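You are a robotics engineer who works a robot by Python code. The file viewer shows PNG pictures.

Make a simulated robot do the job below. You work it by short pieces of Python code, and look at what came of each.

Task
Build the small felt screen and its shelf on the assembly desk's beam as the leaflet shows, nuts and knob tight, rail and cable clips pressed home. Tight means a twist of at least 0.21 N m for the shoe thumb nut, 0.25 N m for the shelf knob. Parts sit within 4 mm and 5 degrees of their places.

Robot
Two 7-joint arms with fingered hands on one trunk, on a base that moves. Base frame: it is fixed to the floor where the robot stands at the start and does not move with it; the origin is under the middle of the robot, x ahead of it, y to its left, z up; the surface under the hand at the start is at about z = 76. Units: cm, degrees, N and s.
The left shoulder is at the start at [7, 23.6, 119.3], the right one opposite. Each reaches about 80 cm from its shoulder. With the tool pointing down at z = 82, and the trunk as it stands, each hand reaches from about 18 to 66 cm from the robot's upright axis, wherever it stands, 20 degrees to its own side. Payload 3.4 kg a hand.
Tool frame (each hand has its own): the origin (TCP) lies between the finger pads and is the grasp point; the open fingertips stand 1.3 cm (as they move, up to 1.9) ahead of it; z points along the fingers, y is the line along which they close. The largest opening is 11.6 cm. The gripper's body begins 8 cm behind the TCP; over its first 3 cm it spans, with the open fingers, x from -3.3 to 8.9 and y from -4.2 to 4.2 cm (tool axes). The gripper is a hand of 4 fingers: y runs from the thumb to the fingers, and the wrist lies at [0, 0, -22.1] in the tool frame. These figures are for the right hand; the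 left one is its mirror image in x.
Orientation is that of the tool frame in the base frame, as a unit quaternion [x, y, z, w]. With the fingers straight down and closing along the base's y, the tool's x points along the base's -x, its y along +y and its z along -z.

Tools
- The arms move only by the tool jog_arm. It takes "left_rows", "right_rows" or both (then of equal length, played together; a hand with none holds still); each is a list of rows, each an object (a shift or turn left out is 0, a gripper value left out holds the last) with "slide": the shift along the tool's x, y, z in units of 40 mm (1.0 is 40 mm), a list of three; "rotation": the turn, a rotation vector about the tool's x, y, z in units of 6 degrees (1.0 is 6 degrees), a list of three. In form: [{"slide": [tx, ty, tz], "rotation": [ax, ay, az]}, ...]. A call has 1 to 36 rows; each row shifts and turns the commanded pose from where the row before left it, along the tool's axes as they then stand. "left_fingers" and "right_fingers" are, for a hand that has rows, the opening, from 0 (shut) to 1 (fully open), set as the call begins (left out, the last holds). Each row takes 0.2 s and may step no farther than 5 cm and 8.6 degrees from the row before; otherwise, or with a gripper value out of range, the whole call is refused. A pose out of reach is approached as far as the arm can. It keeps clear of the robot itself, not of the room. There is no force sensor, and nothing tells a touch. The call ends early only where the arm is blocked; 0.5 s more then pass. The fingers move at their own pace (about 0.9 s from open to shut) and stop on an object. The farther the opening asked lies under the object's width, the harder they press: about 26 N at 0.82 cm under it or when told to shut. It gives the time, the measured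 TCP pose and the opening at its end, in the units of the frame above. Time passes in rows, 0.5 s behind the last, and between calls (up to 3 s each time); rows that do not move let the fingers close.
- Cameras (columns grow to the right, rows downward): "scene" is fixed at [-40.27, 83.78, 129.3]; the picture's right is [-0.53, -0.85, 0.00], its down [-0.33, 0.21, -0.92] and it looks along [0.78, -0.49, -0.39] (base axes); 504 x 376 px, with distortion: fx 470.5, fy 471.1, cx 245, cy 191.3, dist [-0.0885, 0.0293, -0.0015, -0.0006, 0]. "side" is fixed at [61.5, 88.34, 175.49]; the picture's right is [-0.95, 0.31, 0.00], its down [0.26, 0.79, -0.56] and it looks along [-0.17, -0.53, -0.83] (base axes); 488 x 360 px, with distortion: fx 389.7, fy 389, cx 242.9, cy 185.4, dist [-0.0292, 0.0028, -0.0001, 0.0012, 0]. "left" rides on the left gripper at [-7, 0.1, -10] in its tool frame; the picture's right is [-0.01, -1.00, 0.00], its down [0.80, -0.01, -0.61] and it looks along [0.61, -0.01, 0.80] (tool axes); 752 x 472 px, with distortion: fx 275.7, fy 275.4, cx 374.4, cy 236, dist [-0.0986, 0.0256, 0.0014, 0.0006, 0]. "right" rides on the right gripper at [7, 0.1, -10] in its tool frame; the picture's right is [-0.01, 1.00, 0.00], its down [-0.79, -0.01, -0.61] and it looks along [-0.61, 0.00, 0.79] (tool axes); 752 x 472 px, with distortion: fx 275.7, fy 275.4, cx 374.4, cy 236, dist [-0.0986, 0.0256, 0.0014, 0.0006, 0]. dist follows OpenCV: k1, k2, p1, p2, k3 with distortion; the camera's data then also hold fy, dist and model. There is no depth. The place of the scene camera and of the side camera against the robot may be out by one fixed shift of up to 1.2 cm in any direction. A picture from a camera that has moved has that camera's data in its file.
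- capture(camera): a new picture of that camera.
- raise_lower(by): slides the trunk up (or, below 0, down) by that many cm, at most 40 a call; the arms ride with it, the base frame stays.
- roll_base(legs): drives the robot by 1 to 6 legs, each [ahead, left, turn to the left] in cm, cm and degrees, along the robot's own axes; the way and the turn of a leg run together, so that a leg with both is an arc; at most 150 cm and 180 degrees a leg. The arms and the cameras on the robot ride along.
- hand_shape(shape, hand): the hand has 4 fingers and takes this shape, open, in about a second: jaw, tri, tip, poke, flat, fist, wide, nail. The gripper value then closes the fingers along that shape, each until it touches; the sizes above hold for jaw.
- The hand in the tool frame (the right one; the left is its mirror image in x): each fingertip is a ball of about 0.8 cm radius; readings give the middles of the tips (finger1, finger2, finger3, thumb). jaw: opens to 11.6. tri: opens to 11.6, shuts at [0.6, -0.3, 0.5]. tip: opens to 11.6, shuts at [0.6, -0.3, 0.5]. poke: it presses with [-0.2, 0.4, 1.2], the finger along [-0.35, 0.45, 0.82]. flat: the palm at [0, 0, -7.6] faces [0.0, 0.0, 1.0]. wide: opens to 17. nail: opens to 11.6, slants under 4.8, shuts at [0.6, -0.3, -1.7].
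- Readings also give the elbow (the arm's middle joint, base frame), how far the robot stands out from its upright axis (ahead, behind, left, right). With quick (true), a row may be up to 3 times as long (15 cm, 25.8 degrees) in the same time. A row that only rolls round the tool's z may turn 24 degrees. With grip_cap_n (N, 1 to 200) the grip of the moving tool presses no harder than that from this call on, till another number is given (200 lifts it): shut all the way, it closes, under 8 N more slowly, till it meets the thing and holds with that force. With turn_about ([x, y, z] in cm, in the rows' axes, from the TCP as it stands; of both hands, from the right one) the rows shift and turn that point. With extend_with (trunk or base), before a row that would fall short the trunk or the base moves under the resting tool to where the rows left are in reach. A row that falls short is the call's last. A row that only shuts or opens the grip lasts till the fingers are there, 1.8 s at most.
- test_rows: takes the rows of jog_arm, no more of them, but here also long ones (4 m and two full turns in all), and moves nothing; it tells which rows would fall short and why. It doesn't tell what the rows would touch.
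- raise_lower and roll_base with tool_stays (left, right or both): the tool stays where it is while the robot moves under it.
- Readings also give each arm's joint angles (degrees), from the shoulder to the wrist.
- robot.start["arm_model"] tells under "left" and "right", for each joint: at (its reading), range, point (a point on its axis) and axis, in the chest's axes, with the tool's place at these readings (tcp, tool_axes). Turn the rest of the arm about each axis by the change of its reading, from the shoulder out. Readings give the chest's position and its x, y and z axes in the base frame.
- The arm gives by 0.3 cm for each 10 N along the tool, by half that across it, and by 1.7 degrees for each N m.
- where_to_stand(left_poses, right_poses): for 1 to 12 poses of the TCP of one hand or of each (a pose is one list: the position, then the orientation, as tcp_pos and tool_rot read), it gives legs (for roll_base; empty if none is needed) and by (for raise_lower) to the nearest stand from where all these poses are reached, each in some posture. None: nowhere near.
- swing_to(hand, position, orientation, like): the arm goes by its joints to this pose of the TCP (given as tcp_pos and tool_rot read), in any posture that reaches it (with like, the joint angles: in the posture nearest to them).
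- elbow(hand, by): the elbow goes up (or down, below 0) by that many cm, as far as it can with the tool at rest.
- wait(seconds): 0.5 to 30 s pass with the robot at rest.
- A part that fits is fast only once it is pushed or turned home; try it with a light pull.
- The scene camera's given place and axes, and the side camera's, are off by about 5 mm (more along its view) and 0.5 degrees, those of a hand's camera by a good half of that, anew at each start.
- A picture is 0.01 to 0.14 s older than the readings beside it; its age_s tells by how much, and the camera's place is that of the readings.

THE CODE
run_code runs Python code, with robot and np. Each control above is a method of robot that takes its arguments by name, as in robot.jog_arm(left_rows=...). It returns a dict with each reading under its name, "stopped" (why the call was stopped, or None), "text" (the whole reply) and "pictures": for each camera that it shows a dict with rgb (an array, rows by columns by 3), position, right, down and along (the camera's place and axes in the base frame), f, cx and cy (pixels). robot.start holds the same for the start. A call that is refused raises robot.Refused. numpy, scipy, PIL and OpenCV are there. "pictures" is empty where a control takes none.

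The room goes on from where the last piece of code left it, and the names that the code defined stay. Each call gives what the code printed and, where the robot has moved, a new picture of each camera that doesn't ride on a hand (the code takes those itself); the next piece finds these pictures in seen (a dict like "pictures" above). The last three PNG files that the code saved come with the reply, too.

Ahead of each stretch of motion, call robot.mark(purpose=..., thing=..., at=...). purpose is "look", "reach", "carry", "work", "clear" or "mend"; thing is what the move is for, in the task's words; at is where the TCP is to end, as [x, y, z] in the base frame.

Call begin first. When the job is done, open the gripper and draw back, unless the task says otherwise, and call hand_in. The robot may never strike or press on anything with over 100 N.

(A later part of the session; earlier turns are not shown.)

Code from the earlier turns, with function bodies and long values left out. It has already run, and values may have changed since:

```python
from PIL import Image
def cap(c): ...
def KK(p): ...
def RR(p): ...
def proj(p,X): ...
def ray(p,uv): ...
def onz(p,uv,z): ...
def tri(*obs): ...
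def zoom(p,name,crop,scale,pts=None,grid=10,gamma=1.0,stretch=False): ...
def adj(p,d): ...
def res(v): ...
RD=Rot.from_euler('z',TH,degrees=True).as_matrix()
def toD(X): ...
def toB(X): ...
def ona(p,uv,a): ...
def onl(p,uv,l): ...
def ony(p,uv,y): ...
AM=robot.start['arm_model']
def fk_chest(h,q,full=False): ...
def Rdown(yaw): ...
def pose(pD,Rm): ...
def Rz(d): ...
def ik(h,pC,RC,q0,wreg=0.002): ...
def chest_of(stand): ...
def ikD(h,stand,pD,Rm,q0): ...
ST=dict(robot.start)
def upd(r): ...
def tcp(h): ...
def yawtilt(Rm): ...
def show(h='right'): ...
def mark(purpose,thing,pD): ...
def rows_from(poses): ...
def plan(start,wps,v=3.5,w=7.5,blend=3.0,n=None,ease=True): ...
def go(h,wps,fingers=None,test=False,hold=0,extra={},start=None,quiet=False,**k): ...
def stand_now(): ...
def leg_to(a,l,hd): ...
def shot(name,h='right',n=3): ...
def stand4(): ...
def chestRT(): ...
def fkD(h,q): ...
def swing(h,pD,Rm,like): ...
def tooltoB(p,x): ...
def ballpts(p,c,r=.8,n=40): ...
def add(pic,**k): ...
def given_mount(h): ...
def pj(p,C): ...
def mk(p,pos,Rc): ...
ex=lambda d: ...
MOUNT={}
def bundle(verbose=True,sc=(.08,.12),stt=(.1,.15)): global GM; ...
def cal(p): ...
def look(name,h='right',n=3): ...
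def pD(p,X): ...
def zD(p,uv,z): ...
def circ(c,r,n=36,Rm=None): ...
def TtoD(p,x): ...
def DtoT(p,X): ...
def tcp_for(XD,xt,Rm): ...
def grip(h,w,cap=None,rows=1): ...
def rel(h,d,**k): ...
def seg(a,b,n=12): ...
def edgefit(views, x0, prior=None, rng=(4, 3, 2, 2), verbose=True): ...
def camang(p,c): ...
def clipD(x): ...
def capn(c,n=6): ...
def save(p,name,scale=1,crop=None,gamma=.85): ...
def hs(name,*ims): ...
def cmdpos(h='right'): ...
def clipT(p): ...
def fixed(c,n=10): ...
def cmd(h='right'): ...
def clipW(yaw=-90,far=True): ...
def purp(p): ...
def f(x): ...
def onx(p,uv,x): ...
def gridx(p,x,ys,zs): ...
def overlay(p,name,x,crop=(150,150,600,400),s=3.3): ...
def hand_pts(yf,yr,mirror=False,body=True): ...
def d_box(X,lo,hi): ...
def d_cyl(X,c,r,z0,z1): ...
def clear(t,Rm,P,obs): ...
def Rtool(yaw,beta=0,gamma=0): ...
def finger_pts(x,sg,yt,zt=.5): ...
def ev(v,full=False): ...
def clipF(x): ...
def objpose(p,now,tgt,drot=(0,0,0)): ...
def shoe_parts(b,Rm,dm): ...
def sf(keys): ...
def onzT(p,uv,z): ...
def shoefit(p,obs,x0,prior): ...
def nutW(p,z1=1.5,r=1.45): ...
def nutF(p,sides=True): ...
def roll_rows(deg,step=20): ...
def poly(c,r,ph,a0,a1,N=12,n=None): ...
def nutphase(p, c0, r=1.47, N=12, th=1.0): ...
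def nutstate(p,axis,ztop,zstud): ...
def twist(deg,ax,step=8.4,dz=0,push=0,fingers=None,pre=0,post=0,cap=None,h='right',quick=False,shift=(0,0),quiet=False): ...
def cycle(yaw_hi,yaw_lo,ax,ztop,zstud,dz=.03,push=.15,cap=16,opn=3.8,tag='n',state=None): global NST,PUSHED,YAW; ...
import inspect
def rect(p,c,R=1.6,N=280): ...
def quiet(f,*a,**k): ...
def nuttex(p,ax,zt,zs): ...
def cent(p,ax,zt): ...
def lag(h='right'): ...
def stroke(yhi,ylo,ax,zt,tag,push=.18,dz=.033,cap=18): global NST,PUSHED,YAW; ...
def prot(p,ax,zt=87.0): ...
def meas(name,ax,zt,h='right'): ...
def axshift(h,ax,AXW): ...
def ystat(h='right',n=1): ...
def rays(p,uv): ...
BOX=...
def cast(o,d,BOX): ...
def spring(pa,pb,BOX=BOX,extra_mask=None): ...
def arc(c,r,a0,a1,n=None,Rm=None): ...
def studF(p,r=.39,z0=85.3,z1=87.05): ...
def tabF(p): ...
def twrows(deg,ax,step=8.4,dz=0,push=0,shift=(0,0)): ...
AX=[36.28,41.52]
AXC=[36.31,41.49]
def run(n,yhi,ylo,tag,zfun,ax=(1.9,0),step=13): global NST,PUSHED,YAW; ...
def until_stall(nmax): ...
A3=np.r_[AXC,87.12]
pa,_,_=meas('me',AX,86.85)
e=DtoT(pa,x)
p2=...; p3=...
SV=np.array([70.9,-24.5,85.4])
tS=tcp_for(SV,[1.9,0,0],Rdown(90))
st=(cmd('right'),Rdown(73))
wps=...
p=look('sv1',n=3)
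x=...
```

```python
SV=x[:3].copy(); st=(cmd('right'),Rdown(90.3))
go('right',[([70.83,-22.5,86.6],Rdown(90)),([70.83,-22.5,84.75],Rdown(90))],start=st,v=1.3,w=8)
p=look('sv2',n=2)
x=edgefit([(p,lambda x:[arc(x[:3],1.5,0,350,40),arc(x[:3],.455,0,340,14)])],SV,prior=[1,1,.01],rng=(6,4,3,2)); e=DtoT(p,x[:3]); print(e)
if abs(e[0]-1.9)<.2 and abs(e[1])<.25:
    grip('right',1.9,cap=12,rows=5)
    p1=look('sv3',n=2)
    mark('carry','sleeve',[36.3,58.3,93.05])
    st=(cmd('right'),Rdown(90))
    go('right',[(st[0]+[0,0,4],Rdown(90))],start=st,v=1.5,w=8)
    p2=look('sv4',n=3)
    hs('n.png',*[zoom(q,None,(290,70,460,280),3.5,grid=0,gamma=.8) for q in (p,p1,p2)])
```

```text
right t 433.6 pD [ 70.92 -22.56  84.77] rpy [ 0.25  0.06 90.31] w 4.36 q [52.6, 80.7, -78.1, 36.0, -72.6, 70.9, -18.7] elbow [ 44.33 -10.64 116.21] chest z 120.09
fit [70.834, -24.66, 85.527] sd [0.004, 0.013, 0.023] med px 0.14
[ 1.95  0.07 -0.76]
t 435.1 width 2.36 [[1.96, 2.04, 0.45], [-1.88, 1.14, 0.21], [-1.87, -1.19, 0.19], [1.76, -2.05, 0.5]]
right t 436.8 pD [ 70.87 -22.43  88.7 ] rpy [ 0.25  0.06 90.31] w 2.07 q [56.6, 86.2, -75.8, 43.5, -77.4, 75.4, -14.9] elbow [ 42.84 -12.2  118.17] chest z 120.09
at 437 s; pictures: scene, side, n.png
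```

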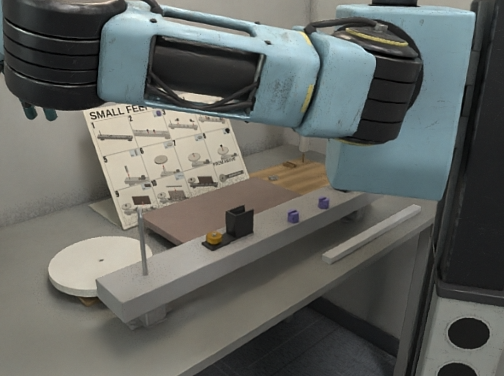

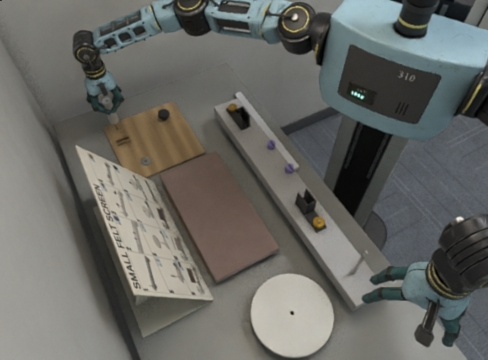

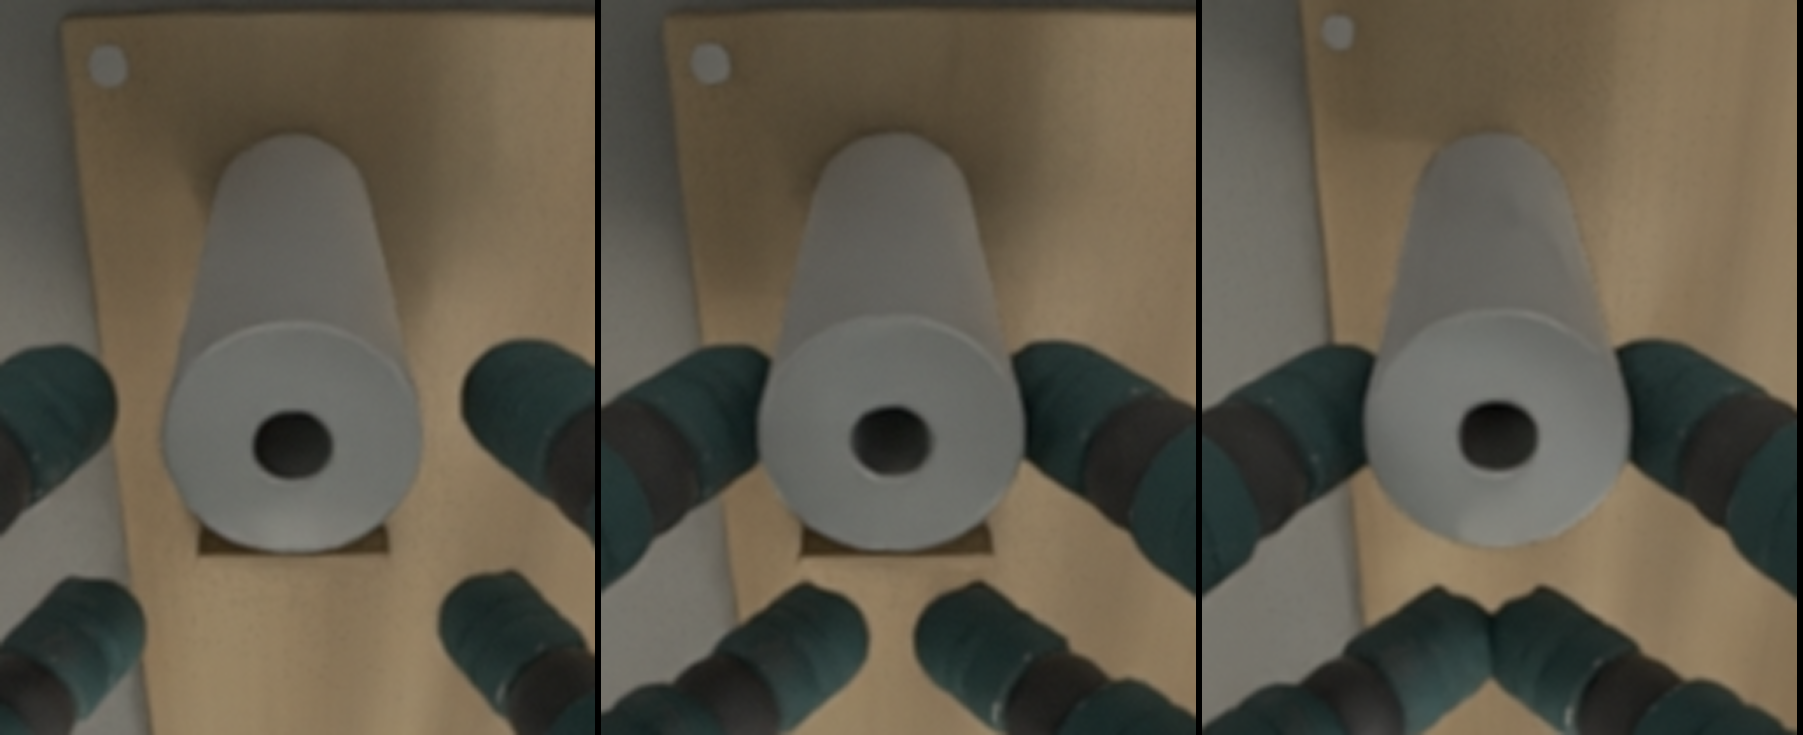

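```python
def sleeveF(p,L=8.95,r=1.5):
    def f(x):
        b=np.array(x[:3]); Rm=ex([x[3],x[4],0]); lo=b+Rm@[0,0,-L]; an=camang(p,b); an2=camang(p,lo)
        o=toD(np.array(p['position'])); dd=np.hypot(*(o-(b+lo)/2)[:2]); s=np.degrees(np.arccos(min(r/dd,1))); d=lambda a:Rm@np.array([np.cos(np.radians(a)),np.sin(np.radians(a)),0])*r
        return [arc(b,r,an+120,an+240,20,Rm=Rm),arc(b,r,an-60,an+60,20,Rm=Rm),arc(b,.455,0,340,14,Rm=Rm),arc(lo,r,an2-s+5,an2+s-5,22,Rm=Rm)]+[np.linspace(b+Rm@[0,0,-3]+d(an+k),lo+d(an+k),14) for k in(s,-s)]
    return f
def sleeve(p,c0=(2.0,.05,-.7)):
    x=edgefit([(p,sleeveF(p))],np.r_[TtoD(p,c0)[0],0,0],prior=[1,1,.3,10,10],rng=(6,4,3,2,1.5)); lo=x[:3]+ex([x[3],x[4],0])@[0,0,-8.95]
    print('top',x[:3],DtoT(p,x[:3]),'bottom',lo,DtoT(p,lo)); return x,lo
for q in (p,p1,p2): sleeve(q)
st=(cmd('right'),Rdown(90.25))
wps=[([69.5,-19,97],Rdown(90)),([55,15,105],Rdown(90)),([43,50,107.3],Rdown(90)),([39.6,58.3,107],Rdown(90))]
go('right',wps,start=st,v=4,w=8,test=True)
```

```text
fit [70.83, -24.648, 85.5, 0.038, 0.096] sd [0.005, 0.01, 0.019, 0.062, 0.054] med px 0.12
top [ 70.83 -24.65  85.5 ] [ 1.94  0.07 -0.74] bottom [ 70.82 -24.64  76.55] [1.92 0.05 8.21]
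fit [70.907, -24.654, 85.543, 0.418, 0.028] sd [0.005, 0.009, 0.017, 0.06, 0.052] med px 0.12
top [ 70.91 -24.65  85.54] [ 2.06  0.04 -0.86] bottom [ 70.9  -24.59  76.59] [1.99 0.03 8.09]
fit [70.705, -24.577, 89.601, 0.807, -0.64] sd [0.005, 0.01, 0.019, 0.065, 0.06] med px 0.14
top [ 70.7  -24.58  89.6 ] [ 2.11  0.11 -0.85] bottom [ 70.8  -24.45  80.65] [ 1.97 -0.02  8.1 ]
every row is in reach
right fingertips at the last pose, as now bent (base frame): [[26.5, 62.7, 106.6], [27.2, 66.7, 107.1], [28.5, 66.9, 106.9], [30.3, 63.5, 106.6]]
at 437 s; pictures: scene, side
```

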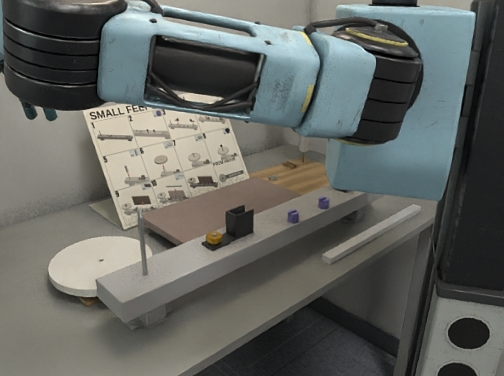

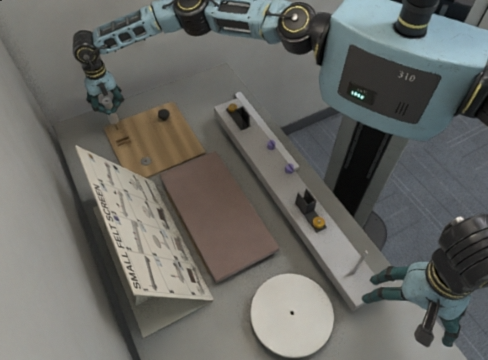

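```python
wps=[([69.5,-19,97],Rdown(90)),([55,15,105],Rdown(90)),([42.5,49,107.2],Rdown(90)),([40.0,57.0,106.8],Rdown(90))]
go('right',wps,start=st,v=4,w=8)
p=look('sv5',n=4); xs,lo=sleeve(p,(2.1,.1,-.85))
PO=np.array([36.35,56.32])
zoom(p,'n.png',(300,30,520,260),5,pts=pD(p,np.vstack([circ([*PO,96.9],.35,10),circ([*PO,84.75],.4,10),circ(lo,1.5,20)])),grid=10,gamma=.8);
```

```text
right t 443.2 pD [ 40.31  57.15 106.76] rpy [ 0.25  0.06 89.9 ] w 1.9 q [98.4, -6.0, -82.7, 69.2, -84.4, 98.8, 106.3] elbow [ 45.51  27.36 124.17] chest z 119.88
fit [40.322, 54.335, 109.083, 1.737, -0.282] sd [0.019, 0.036, 0.084, 0.189, 0.173] med px 0.07
top [ 40.32  54.33 109.08] [ 2.84 -0.01 -2.28] bottom [ 40.37  54.61 100.14] [ 2.57 -0.09  6.67]
at 443 s; pictures: scene, side, n.png
```

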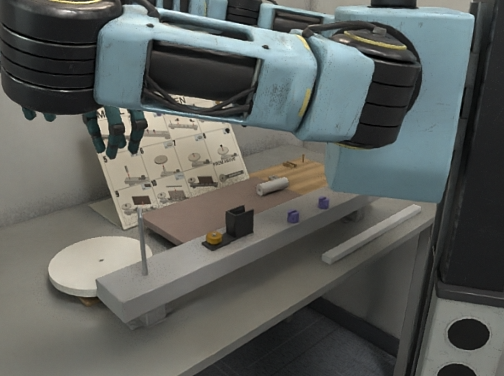

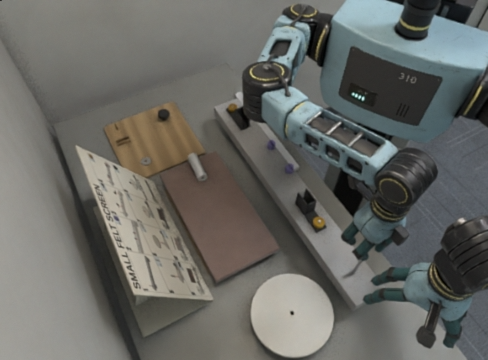

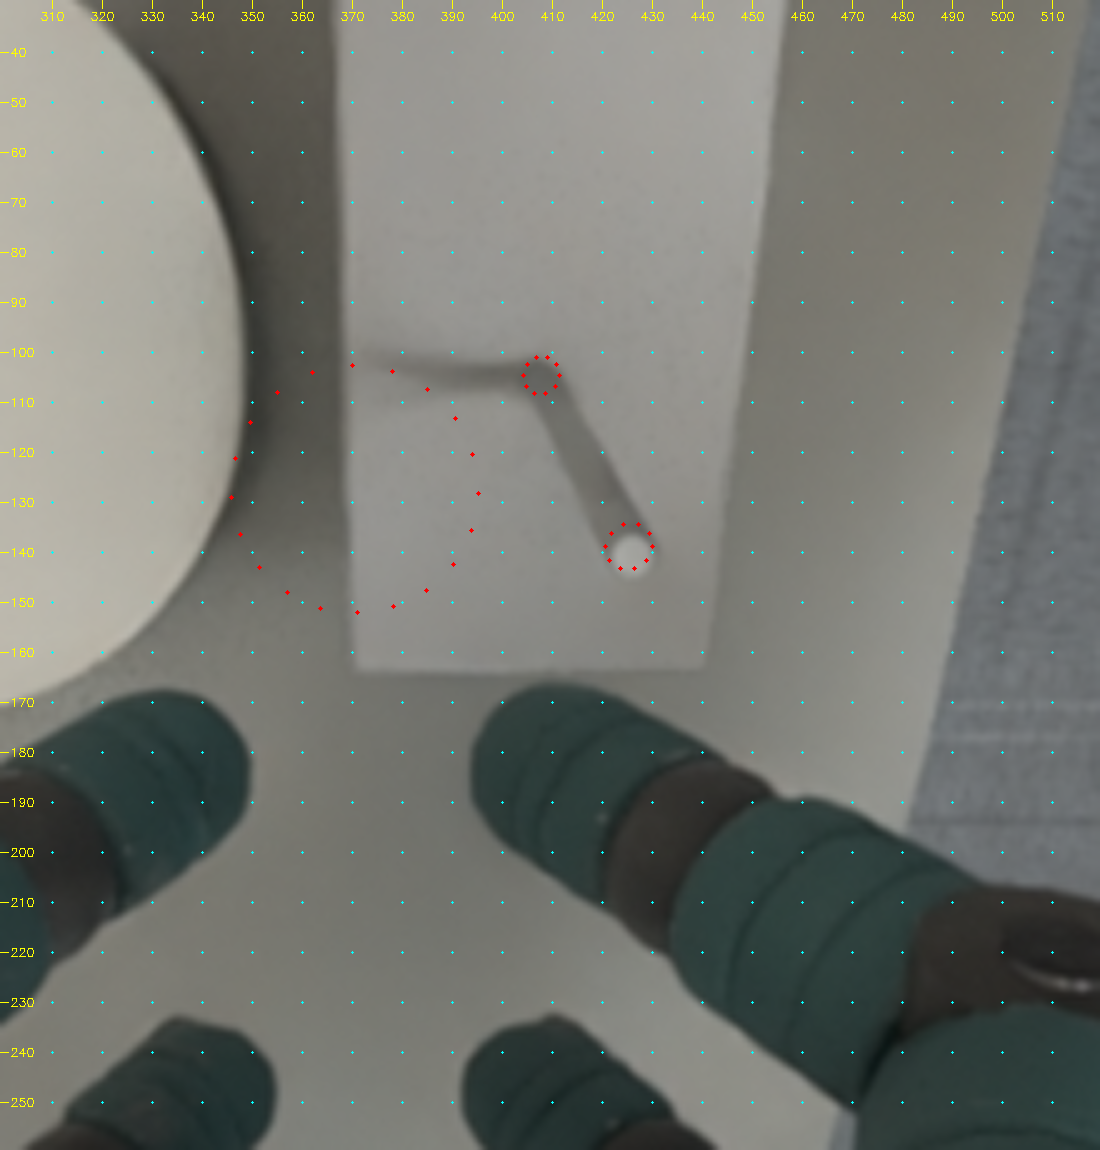

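```python
def postF(p,z1):
    def f(x):
        b=np.r_[x[:2],x[2]]; an=camang(p,b); r=.39; d=lambda a:np.array([np.cos(np.radians(a)),np.sin(np.radians(a)),0])*r
        return [arc(b,.33,0,340,18)]+[np.linspace(b+d(an+s)+[0,0,-1],np.r_[(b+d(an+s))[:2],85.5],24) for s in(88,-88)]+[arc(np.r_[x[:2],84.75],r,an-80,an+30,8)]
    return f
xp=edgefit([(p,postF(p,96.9))],[36.33,56.42,96.9],prior=[1,1,.3],rng=(3,2,1.5))
sc=fixed('scene'); sd=fixed('side')
hs('a.png',zoom(sc,None,(235,150,335,215),8,grid=10,gamma=.8),zoom(sd,None,(160,130,230,195),8,grid=10,gamma=.8))
zoom(p,'n.png',(395,92,440,152),12,pts=pD(p,np.vstack(postF(p,96.9)(xp))),grid=10,gamma=.8)
```

```text
fit [36.333, 56.376, 97.133] sd [0.018, 0.028, 0.096] med px 0.13
at 443 s; pictures: a.png, n.png
```

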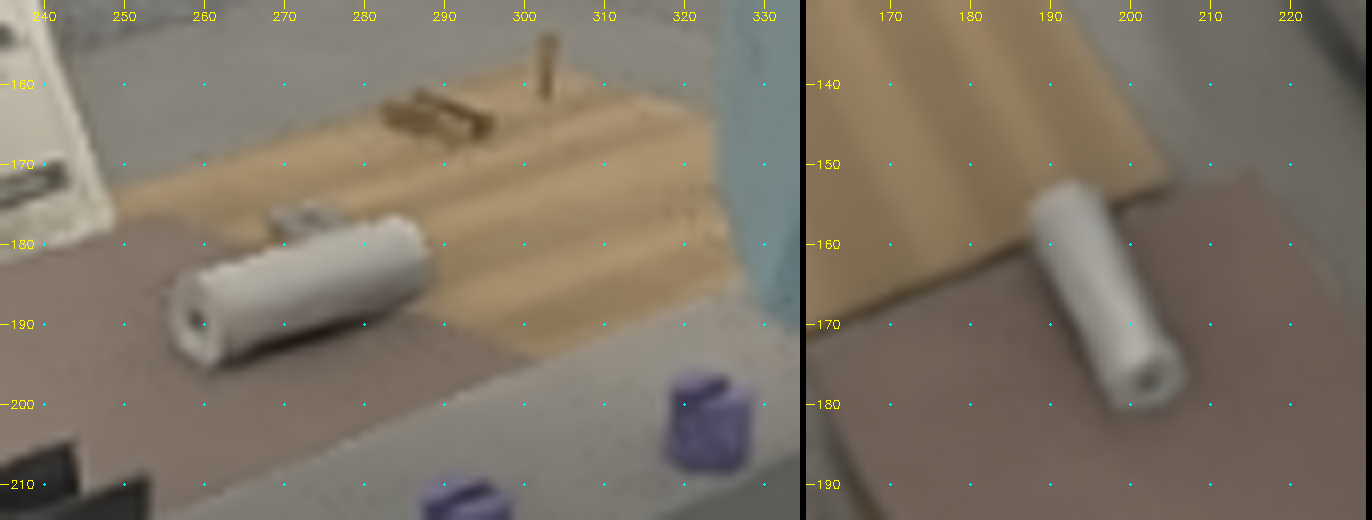

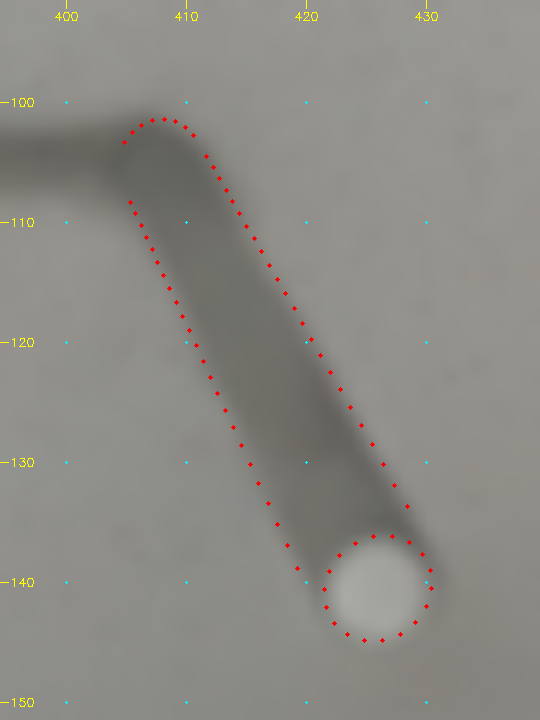

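```python
X,res=tri((sc,np.array([259,189.3])),(sd,np.array([202,177.2]))); E1=toD(X); print(E1,res)
print(zD(sd,[202,177.2],81.1),zD(sd,[192.3,156.3],81.1),zD(sc,[259,189.3],81.1),zD(sc,[285,181],81.1))
def Rhor(az,up=1,pitch=0):
    z=np.array([np.cos(np.radians(az)),np.sin(np.radians(az)),0]); x=np.array([0,0,1.])*up; return RD@np.c_[x,np.cross(z,x),z]
S=stand4(); q0=np.array(ST['right_joint angles'])
for az in (60,75,90,105,120,135):
    for z in (104,90.3):
        q,e,el=ikD('right',S,np.array([36.33,56.38,z]),Rhor(az),[70,25,-80,95,-110,30,100]); print(az,z,np.round(q),round(e,2),np.round(el))
```

```text
[55.31 10.96 81.46] [array([ 0.1, -0.1]), array([0. , 0.1])]
[55.2  10.66 81.1 ] [54.43  2.15 81.1 ] [55.9 10.4 81.1] [55.32  1.11 81.1 ]
60 104 [ 126.  -21. -130.  125. -162.   93.   61.] 2.52 [ 38.  29. 133.]
60 90.3 [ 107.  -21. -135.  115. -162.   91.   54.] 10.02 [ 40.  31. 125.]
75 104 [ 22.  23. -68. 126. -32. -38. 147.] 0.0 [38.  7. 96.]
75 90.3 [-10.   9. -47. 104. -62.  -2. 151.] 0.0 [24.  5. 93.]
90 104 [ 41.  34. -77. 124. -25. -23. 161.] 0.0 [ 46.   5. 102.]
90 90.3 [  7.  22. -56. 102. -50.   5. 158.] 0.0 [33.  4. 94.]
105 104 [ 51.  38. -80. 117. -24.  -1. 170.] 0.0 [ 48.   5. 105.]
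105 90.3 [ 20.  26. -61.  95. -43.  20. 161.] 0.0 [39.  5. 96.]
120 104 [ 57.  35. -82. 105. -19.  22. 170.] 0.0 [ 49.   7. 107.]
120 90.3 [ 30.  23. -64.  84. -40.  39. 164.] 0.0 [42.  8. 98.]
135 104 [ 63.  29. -84.  90. -16.  44. 170.] 0.0 [ 50.  11. 109.]
135 90.3 [ 38.  16. -65.  67. -41.  61. 165.] 0.0 [43. 13. 99.]
at 443 s; pictures: none, as the robot has not moved
```

```python
rg=np.array(AM['right']['range'],float); rs=np.random.RandomState(0)
def sols(h,S,pD_,Rm,n=40):
    out=[]; rg=np.array(AM[h]['range'],float)
    for i in range(n):
        q0=rg[:,0]+(rg[:,1]-rg[:,0])*rs.uniform(.1,.9,7); q0[2]=-abs(q0[2])
        q,e,el=ikD(h,S,np.array(pD_,float),Rm,q0)
        if e<.05: out.append((np.minimum(q-rg[:,0],rg[:,1]-q).min(),q,el))
    return sorted(out,key=lambda o:-o[0])
for az in (105,120,135,150):
  for up in (1,):
    print('az',az,up)
    for m,q,el in [o for o in sols('right',S,[36.33,56.38,90.3],Rhor(az,up),50) if o[2][2]>99][:6]:
        q2,e2,el2=ikD('right',S,np.array([36.33,56.38,104.]),Rhor(az,up),q); print('  ',round(m),np.round(q),np.round(el),'| up',np.round(q2),round(e2,2),np.round(el2))
```

```text
az 105 1
   49 [ 48.  31. -96.  95.  47.  21.  92.] [ 47.   8. 103.] | up [ 48.  37. -78. 117.  49.  -2.  96.] 0.0 [ 48.   5. 105.]
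   49 [ 39.  31. -85.  95.  25.  17. 109.] [ 45.   6. 101.] | up [ 49.  37. -79. 117.  31.  -1. 115.] 0.0 [ 48.   5. 105.]
   49 [ 44.  31. -92.  95.  39.  19.  98.] [ 46.   7. 102.] | up [ 49.  37. -78. 117.  43.  -2. 102.] 0.0 [ 48.   5. 105.]
   49 [ 46.  31. -94.  95.  43.  20.  94.] [ 46.   7. 103.] | up [ 48.  37. -78. 117.  46.  -2.  98.] 0.0 [ 48.   5. 105.]
   49 [ 44.  31. -92.  95.  39.  19.  98.] [ 46.   7. 102.] | up [ 49.  37. -78. 117.  42.  -2. 102.] 0.0 [ 48.   5. 105.]
   49 [ 37.  31. -82.  95.  16.  16. 115.] [ 44.   6. 100.] | up [ 49.  37. -79. 117.  23.  -1. 122.] 0.0 [ 48.   5. 105.]
az 120 1
   35 [  65.   24. -112.   84.   34.   38.  117.] [ 49.  12. 108.] | up [  81.   34. -108.  105.   38.   25.  125.] 0.0 [ 52.   9. 115.]
   35 [ 49.  27. -91.  84.   2.  34. 137.] [ 47.  10. 103.] | up [ 67.  36. -93. 105.   6.  21. 150.] 0.0 [ 51.   8. 110.]
   34 [ 49.  27. -91.  84.   2.  34. 138.] [ 47.  10. 103.] | up [ 67.  36. -92. 105.   5.  21. 150.] 0.0 [ 51.   8. 110.]
   27 [  70.   22. -120.   84. -135.  -41.  -69.] [ 50.  14. 110.] | up [  87.   32. -115.  105. -130.  -28.  -63.] 0.0 [ 52.  10. 117.]
   26 [  69.   23. -118.   84. -138.  -40.  -68.] [ 50.  13. 109.] | up [  85.   32. -114.  105. -133.  -27.  -61.] 0.0 [ 52.  10. 117.]
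   24 [  72.   21. -123.   84. -131.  -42.  -71.] [ 50.  14. 110.] | up [  89.   31. -118.  105. -126.  -30.  -66.] 0.0 [ 52.  11. 118.]
az 135 1
   32 [  63.   18. -107.   67.    9.   55.  140.] [ 48.  15. 107.] | up [  79.   28. -105.   90.   12.   43.  151.] 0.0 [ 52.  12. 115.]
   31 [  68.   16. -116.   67.   20.   56.  134.] [ 49.  17. 109.] | up [  86.   26. -113.   90.   23.   45.  144.] 0.0 [ 52.  13. 117.]
   25 [ 37.  15. -64.  67. 139. -61. -15.] [43. 13. 99.] | up [ 47.  25. -63.  90. 138. -51.   6.] 0.0 [ 47.  11. 103.]
   25 [ 56.  19. -95.  67.  -5.  54. 147.] [ 47.  14. 105.] | up [ 71.  29. -94.  90.  -3.  43. 161.] 0.0 [ 51.  11. 111.]
   25 [ 56.  19. -95.  67.  -5.  54. 147.] [ 47.  14. 105.] | up [ 71.  29. -94.  90.  -3.  43. 161.] 0.0 [ 51.  11. 111.]
   24 [ 55.  19. -94.  67.  -6.  54. 148.] [ 47.  14. 105.] | up [ 70.  29. -93.  90.  -5.  43. 162.] 0.0 [ 51.  11. 111.]
az 150 1
   26 [  64.    3. -110.   41.    5.   79.  146.] [ 45.  22. 107.] | up [  81.   17. -107.   71.    8.   66.  157.] 0.0 [ 51.  17. 115.]
   25 [  64.    2. -112.   41.    7.   79.  146.] [ 45.  22. 107.] | up [  82.   16. -108.   71.    9.   66.  156.] 0.0 [ 51.  17. 115.]
   25 [  63.    3. -108.   41.    3.   79.  147.] [ 45.  22. 107.] | up [  80.   17. -105.   71.    6.   66.  158.] 0.0 [ 51.  17. 114.]
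   25 [  66.    2. -117.   41.   12.   79.  144.] [ 46.  22. 108.] | up [  85.   15. -113.   71.   15.   66.  153.] 0.0 [ 51.  18. 116.]
   23 [ 44.   0. -57.  41. 129. -86. -17.] [ 42.  21. 101.] | up [ 48.  11. -54.  71. 131. -77.   6.] 0.0 [ 45.  17. 103.]
   22 [ 42.  -1. -51.  41. 123. -88. -16.] [ 41.  21. 101.] | up [ 45.   8. -48.  71. 125. -79.   9.] 0.0 [ 44.  17. 102.]
at 443 s; pictures: none, as the robot has not moved
```

```python
PO=np.array([36.333,56.376])
mark('mend','sleeve',[54.9,5.3,81.5])
st=(cmd('right'),Rdown(89.9))
go('right',[([49,28,101],Rdown(88)),([54.9,6.5,90],Rdown(85.5)),([54.87,5.3,85.3],Rdown(85.5))],start=st,v=4.2,w=8,fingers=5.0/11.6,extra={'grip_cap_n':200})
p=look('sv6',n=4)
def cylF(p,L=8.95,r=1.5):
    def f(x): # centre, azimuth, elevation
        c=np.array(x[:3]); az,e=np.radians(x[3:5]); u=np.array([np.cos(az)*np.cos(e),np.sin(az)*np.cos(e),np.sin(e)]); o=toD(np.array(p['position']))
        w=o-c; w-=u*(w@u); d=np.linalg.norm(w); w/=d; v=np.cross(u,w); s=np.arccos(r/d); P=lambda t,a:c+u*t+r*(np.cos(a)*w+np.sin(a)*v)
        out=[np.array([P(t,k*s) for t in np.linspace(-L/2+.2,L/2-.2,30)]) for k in(1,-1)]
        for t in(-L/2,L/2): out.append(np.array([P(t,a) for a in np.linspace(-s*.9,s*.9,16)]))
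        return out
    return f
xc=edgefit([(p,cylF(p))],[54.95,6.35,81.1,85.5,0],prior=[1,1,.2,10,1],rng=(12,8,5,3,2)); print(DtoT(p,xc[:3]))
zoom(p,'n.png',(220,40,540,340),3.5,pts=pD(p,np.vstack(cylF(p)(xc))),grid=0,gamma=.8);
```

```text
right t 448.1 pD [54.83  5.27 85.32] rpy [ 0.07 -0.25 85.51] w 4.92 q [67.9, 101.8, -94.4, 125.4, -102.0, 66.2, 60.3] elbow [ 36.9  -15.83 120.28] chest z 119.5
fit [54.924, 6.151, 81.464, 85.562, 7.228] sd [0.006, 0.025, 0.041, 0.154, 0.456] med px 0.42
[-0.72 -0.03  3.83]
at 448 s; pictures: scene, side, n.png
```

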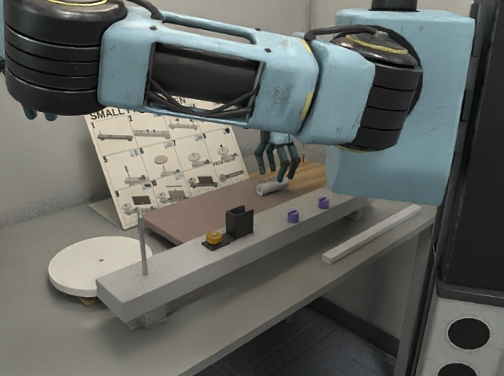

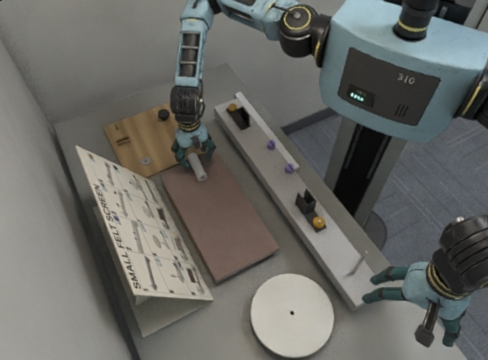

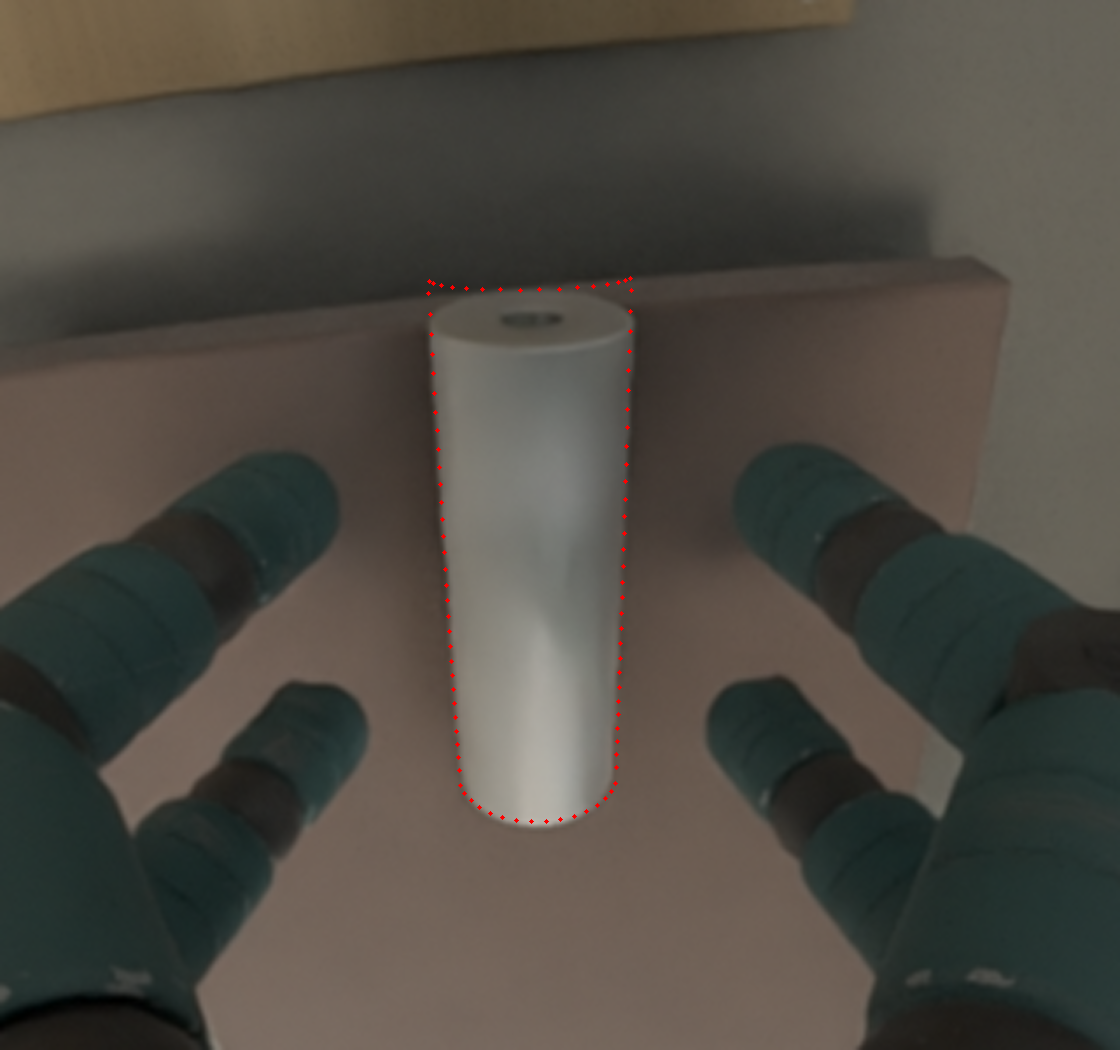

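```python
def cylF(p,L=8.95,r=1.5):
    def f(x):
        c=np.array(x[:3]); az,e=np.radians(x[3:5]); u=np.array([np.cos(az)*np.cos(e),np.sin(az)*np.cos(e),np.sin(e)]); o=toD(np.array(p['position']))
        w=o-c; w-=u*(w@u); d=np.linalg.norm(w); w/=d; v=np.cross(u,w); s=np.arccos(r/d); P=lambda t,a,r=r:c+u*t+r*(np.cos(a)*w+np.sin(a)*v)
        out=[np.array([P(t,k*s) for t in np.linspace(-L/2+.2,L/2-.2,30)]) for k in(1,-1)]
        out+=[np.array([P(-L/2,a) for a in np.linspace(0,6.1,36)]),np.array([P(-L/2,a,.455) for a in np.linspace(0,6,14)]),np.array([P(L/2,a) for a in np.linspace(-s*.9,s*.9,16)])]
        return out
    return f
e0=zD(p,[220+531/3.5,40+320/3.5],81.15); print(e0)
xc=edgefit([(p,cylF(p))],[54.95,e0[1]+4.46,81.15,85.5,0],prior=[1,1,.2,10,1],rng=(4,3,2,2)); print(DtoT(p,xc[:3]),p['tool'][0],cmd('right'))
zoom(p,'n.png',(300,90,450,300),4,pts=pD(p,np.vstack(cylF(p)(xc))),grid=0,gamma=.8);
```

```text
[54.59  2.33 81.15]
fit [54.971, 6.678, 81.333, 85.26, 0.678] sd [0.003, 0.013, 0.022, 0.065, 0.203] med px 0.15
[-1.25 -0.03  3.97] [54.84  5.43 85.3 ] [54.75  5.26 85.29]
at 448 s; pictures: scene, side, n.png
```

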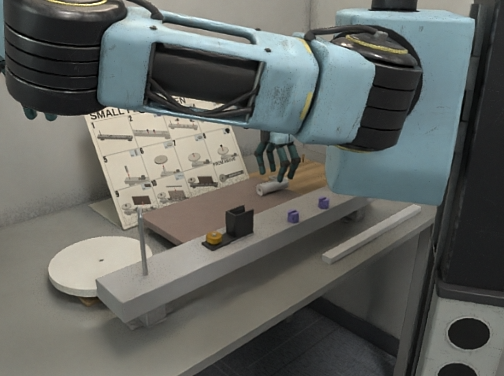

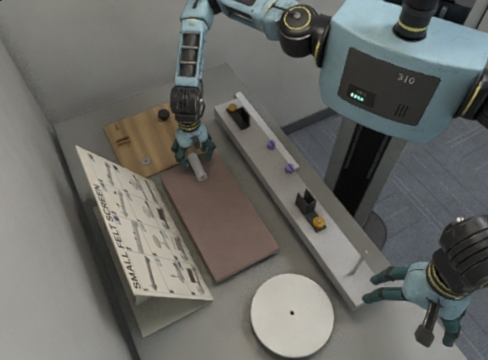

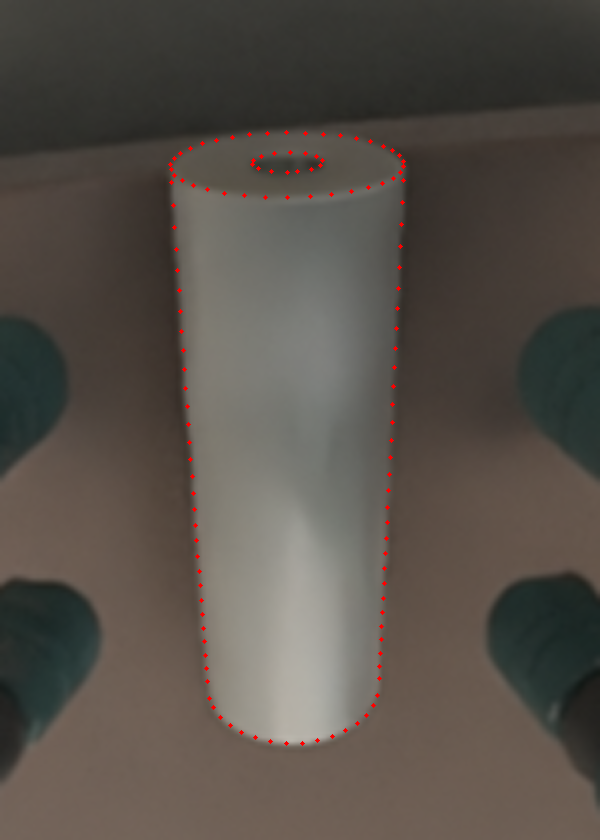

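```python
st=(cmd('right'),Rdown(85.5))
go('right',[([54.83,5.38,81.62],Rdown(85.3))],start=st,v=1.3,w=8)
p=look('sv7',n=2); x1=edgefit([(p,cylF(p))],xc,prior=[1,1,.2,10,1],rng=(4,3,2,2)); e=DtoT(p,x1[:3]); print(e)
if abs(e[1])<.25 and -.05<e[2]<.55:
    grip('right',0,cap=20,rows=7)
    st=(cmd('right'),Rdown(85.3))
    go('right',[(st[0]+[0,0,3],Rdown(85.3))],start=st,v=1.2,w=8); print(ST['right_fingertips'])
    p2=look('sv8',n=3); x2=edgefit([(p2,cylF(p2))],np.r_[TtoD(p2,e)[0],85.3,0],prior=[1,1,.3,10,3],rng=(4,3,2,2)); print(DtoT(p2,x2[:3]))
    hs('n.png',*[zoom(q,None,(280,110,470,330),3.2,grid=0,gamma=.8,pts=pD(q,np.vstack(cylF(q)(x_)))) for q,x_ in ((p,x1),(p2,x2))])
```

```text
right t 449.5 pD [54.93  5.36 81.59] rpy [ 0.24 -0.09 85.19] w 4.92 q [64.5, 97.8, -97.5, 121.4, -105.2, 60.5, 62.3] elbow [ 38.18 -15.03 119.38] chest z 119.5
fit [54.913, 6.578, 81.356, 85.23, -0.589] sd [0.003, 0.008, 0.013, 0.049, 0.123] med px 0.14
[-1.21  0.01  0.27]
t 451.8 width 2.29 [[1.9, 1.99, 0.51], [-1.91, 1.88, 0.3], [-1.95, -1.79, 0.4], [1.8, -1.76, 0.32]]
right t 453.2 pD [54.95  5.49 84.41] rpy [ 0.15 -0.17 85.19] w 2.29 q [66.0, 100.9, -94.1, 124.5, -102.5, 64.8, 61.0] elbow [ 37.35 -15.6  120.03] chest z 119.5
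[[1.9, 1.99, 0.51], [-1.91, 1.88, 0.3], [-1.95, -1.79, 0.4], [1.8, -1.76, 0.32]]
fit [54.879, 6.637, 84.214, 84.72, -0.87] sd [0.003, 0.008, 0.013, 0.049, 0.102] med px 0.14
[-1.23  0.09  0.18]
at 453 s; pictures: scene, side, n.png
```

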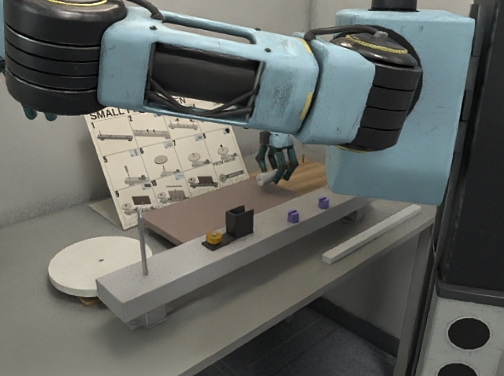

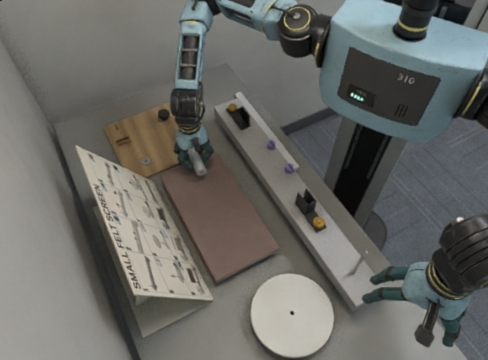

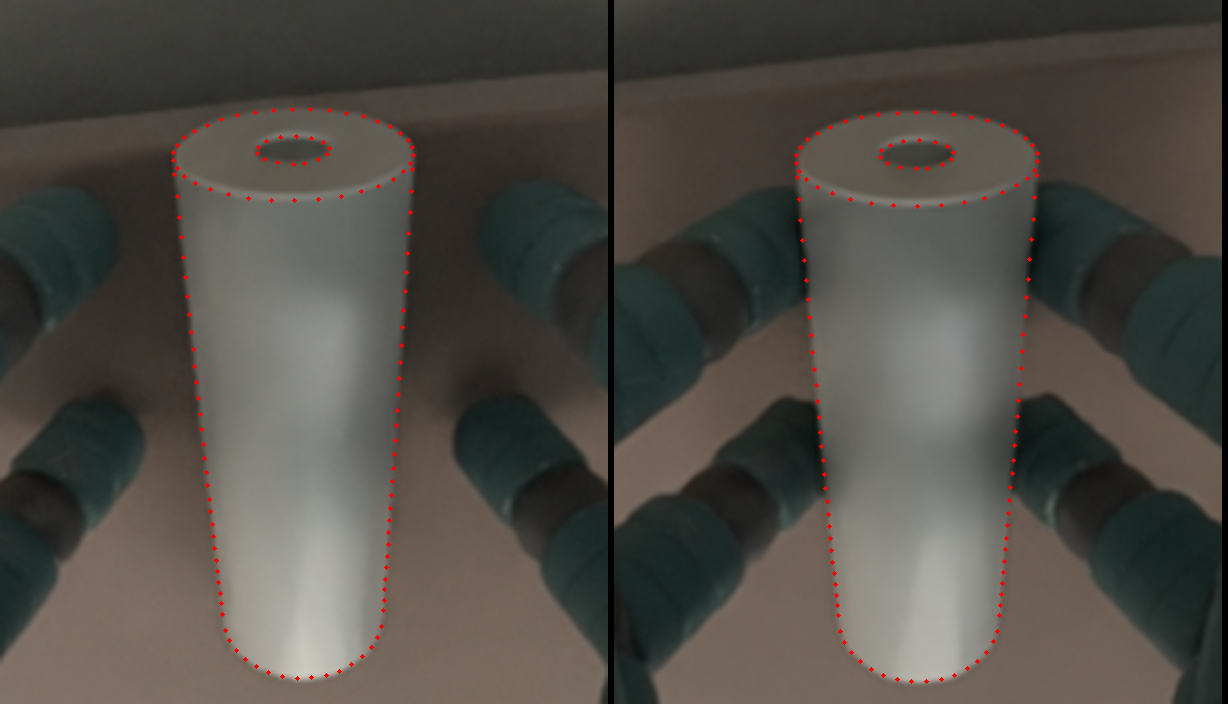

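```python
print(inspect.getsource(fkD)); print(MOUNT.keys(), GM.keys())
pl=look('L1','left',3); zoom(pl,'a.png',(0,0,752,472),1.6,grid=0,gamma=.8,pts=pD(pl,[[*PO,97.1],[*PO,84.75],[53.3,56.45,79.8],[40.7,63.3,84.75],[32,63.3,84.75]]))
S=stand4(); qa=np.array(ST['right_joint angles']); AZ=122; Rh=Rhor(AZ)
tP=tcp_for([*PO,104],[0,.09,.18],Rh); tL=tP+[3.2*np.cos(np.radians(AZ-90)),3.2*np.sin(np.radians(AZ-90)),.3]
qb,e,el=ikD('right',S,tL,Rh,[78,34,-105,105,32,25,128]); print(tL,qb,e,el)
q1,e,el=ikD('right',S,np.array([54,8,96.]),Rdown(85.3),qa); print(q1)
for s in np.linspace(0,1,11):
    o=fkD('right',S,q1+(qb-q1)*s); print(round(s,1),np.round(o[0],1),'z axis',toD(o[1][:,2]),'x axis',toD(o[1][:,0]))
```

```text
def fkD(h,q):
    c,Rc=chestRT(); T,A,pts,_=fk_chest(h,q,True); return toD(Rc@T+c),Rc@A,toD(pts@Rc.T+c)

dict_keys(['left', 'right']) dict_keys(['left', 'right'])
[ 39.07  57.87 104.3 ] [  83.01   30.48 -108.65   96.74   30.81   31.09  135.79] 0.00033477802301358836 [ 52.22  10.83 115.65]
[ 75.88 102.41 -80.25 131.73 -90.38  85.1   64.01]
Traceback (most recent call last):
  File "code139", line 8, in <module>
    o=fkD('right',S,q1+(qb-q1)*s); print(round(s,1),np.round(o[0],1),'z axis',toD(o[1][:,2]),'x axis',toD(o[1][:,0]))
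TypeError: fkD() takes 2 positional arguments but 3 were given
at 453 s; pictures: a.png
```

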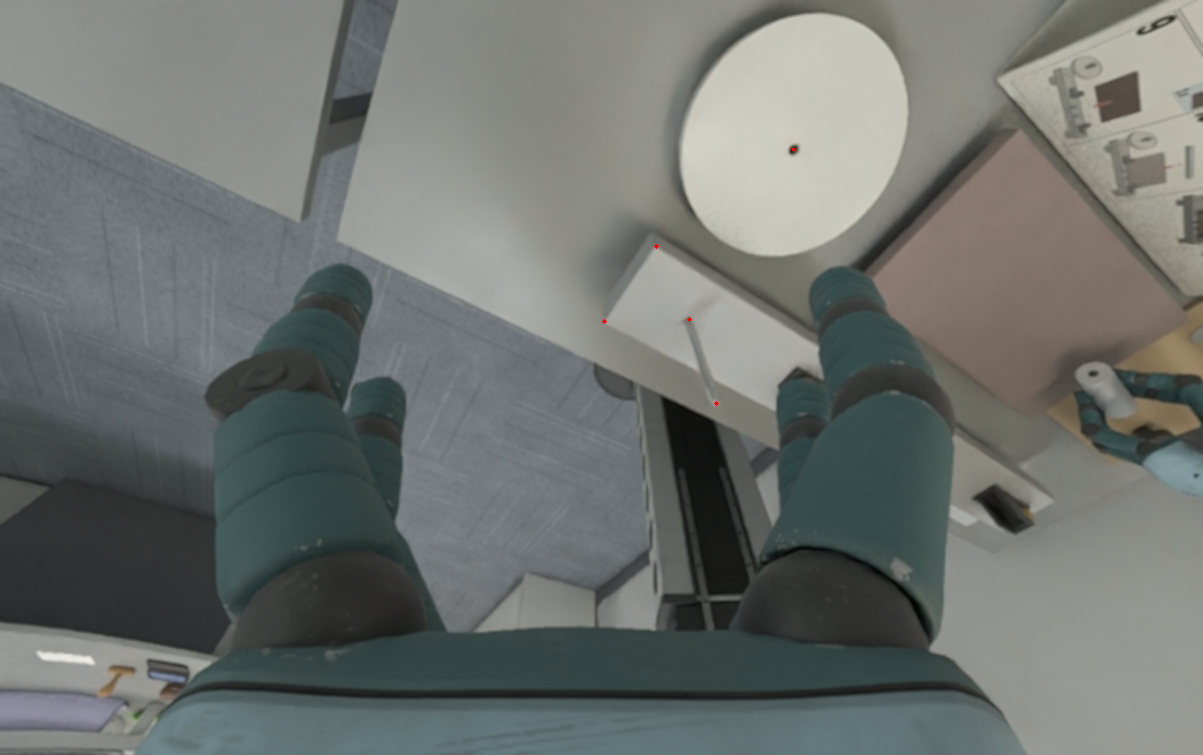

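```python
PATH=[]
for s in np.linspace(0,1,11):
    o=fkD('right',q1+(qb-q1)*s); PATH.append(o); print(round(s,1),np.round(o[0],1),'z',toD(o[1][:,2]),'x',toD(o[1][:,0]),'wrist',np.round(o[2][5]),'elbow',np.round(o[2][3]))
print(fkD('right',qa)[0],tcp('right')[0])
```

```text
0.0 [54.3  8.5 95.9] z [-0. -0. -1.] x [-0.08 -1.    0.  ] wrist [ 54.   8. 118.] elbow [ 37. -16. 121.]
0.1 [51.6 15.2 95.2] z [-0.19  0.19 -0.96] x [-0.19 -0.97 -0.15] wrist [ 56.  11. 117.] elbow [ 40. -15. 120.]
0.2 [48.6 21.4 95.8] z [-0.37  0.34 -0.87] x [-0.34 -0.92 -0.22] wrist [ 57.  14. 115.] elbow [ 42. -13. 119.]
0.3 [45.9 27.  97.4] z [-0.52  0.46 -0.72] x [-0.49 -0.85 -0.18] wrist [ 57.  17. 113.] elbow [ 45. -10. 118.]
0.4 [43.7 32.2 99.6] z [-0.63  0.54 -0.56] x [-0.62 -0.78 -0.06] wrist [ 58.  20. 112.] elbow [ 47.  -8. 117.]
0.5 [ 42.1  37.  101.9] z [-0.69  0.61 -0.39] x [-0.7  -0.7   0.14] wrist [ 57.  23. 110.] elbow [ 49.  -5. 117.]
0.6 [ 41.1  41.5 104. ] z [-0.71  0.66 -0.23] x [-0.69 -0.61  0.38] wrist [ 57.  27. 109.] elbow [ 50.  -2. 116.]
0.7 [ 40.5  45.9 105.4] z [-0.7   0.71 -0.11] x [-0.6  -0.5   0.62] wrist [ 56.  30. 108.] elbow [ 52.   1. 116.]
0.8 [ 40.1  50.2 105.9] z [-0.65  0.76 -0.02] x [-0.45 -0.36  0.82] wrist [ 55.  33. 106.] elbow [ 52.   4. 116.]
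0.9 [ 39.8  54.4 105.5] z [-0.59  0.8   0.01] x [-0.23 -0.19  0.95] wrist [ 53.  37. 105.] elbow [ 53.   8. 116.]
1.0 [ 39.2  58.3 104.2] z [-0.53  0.85  0.  ] x [0. 0. 1.] wrist [ 51.  40. 104.] elbow [ 53.  11. 116.]
[54.57  5.27 84.62] [54.95  5.49 84.41]
at 453 s; pictures: none, as the robot has not moved
```

```python
st=(cmd('right'),Rdown(85.25))
wps=[([54.6,7,92],Rdown(85.3))]+[(o[0],o[1]) for o in PATH[1:-1]]+[(tL,Rh)]
rows=rows_from(plan(st,wps,v=3.5,w=7.5,blend=2)); print(len(rows))
r=robot.test_rows(right_rows=rows); print(r['text'])
```

```text
28
every row is in reach
right fingertips at the last pose, as now bent (base frame): [[28.5, 66.0, 106.3], [28.5, 65.8, 102.5], [25.8, 63.3, 102.5], [25.8, 63.3, 106.2]]
at 453 s; pictures: scene, side
```

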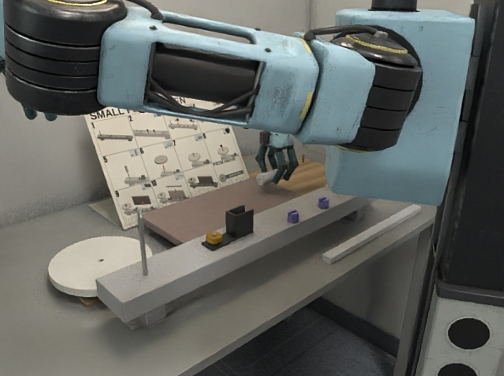

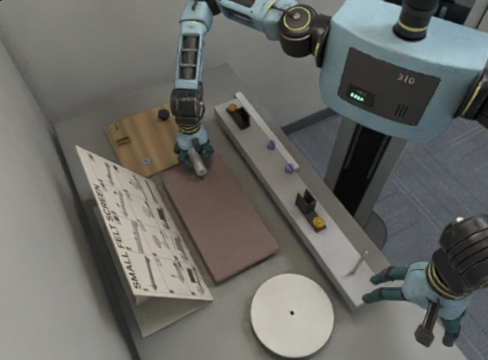

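```python
tL=tP+[0,0,.4]; qb,e,el=ikD('right',S,tL,Rh,qb)
PATH=[fkD('right',q1+(qb-q1)*s) for s in np.linspace(0,1,11)]
wps=[([54.6,7,92],Rdown(85.3))]+[(o[0],o[1]) for o in PATH[1:-1]]+[(tL,Rh)]
rows=rows_from(plan(st,wps,v=3.5,w=7.5,blend=2)); txt=robot.test_rows(right_rows=rows)['text']; print(txt)
if txt.startswith('every'):
    mark('carry','sleeve',tP+[0,0,-13.5])
    r=upd(robot.jog_arm(right_rows=rows)); print(r['stopped']); show('right')
    p=look('sv9',n=4); pl=look('L2','left',5)
    hs('n.png',zoom(p,None,(250,130,500,400),3.2,grid=10,gamma=.8,pts=pD(p,[[*PO,97.1],[*PO,93],[*PO,90]])),zoom(pl,None,(400,185,520,330),6,grid=10,gamma=.8,pts=pD(pl,[[*PO,97.1],[*PO,84.75]]))[:864])
```

```text
every row is in reach
right fingertips at the last pose, as now bent (base frame): [[26.1, 63.8, 106.4], [26.1, 63.7, 102.6], [23.4, 61.2, 102.6], [23.4, 61.2, 106.3]]
None
right t 460.0 pD [ 36.38  56.25 104.47] rpy [ 23.5   89.92 -34.48] w 2.23 q [68.6, 37.3, -92.8, 107.3, 3.7, 21.9, 153.1] elbow [ 51.37   7.41 110.89] chest z 119.52
at 460 s; pictures: scene, side, n.png
```

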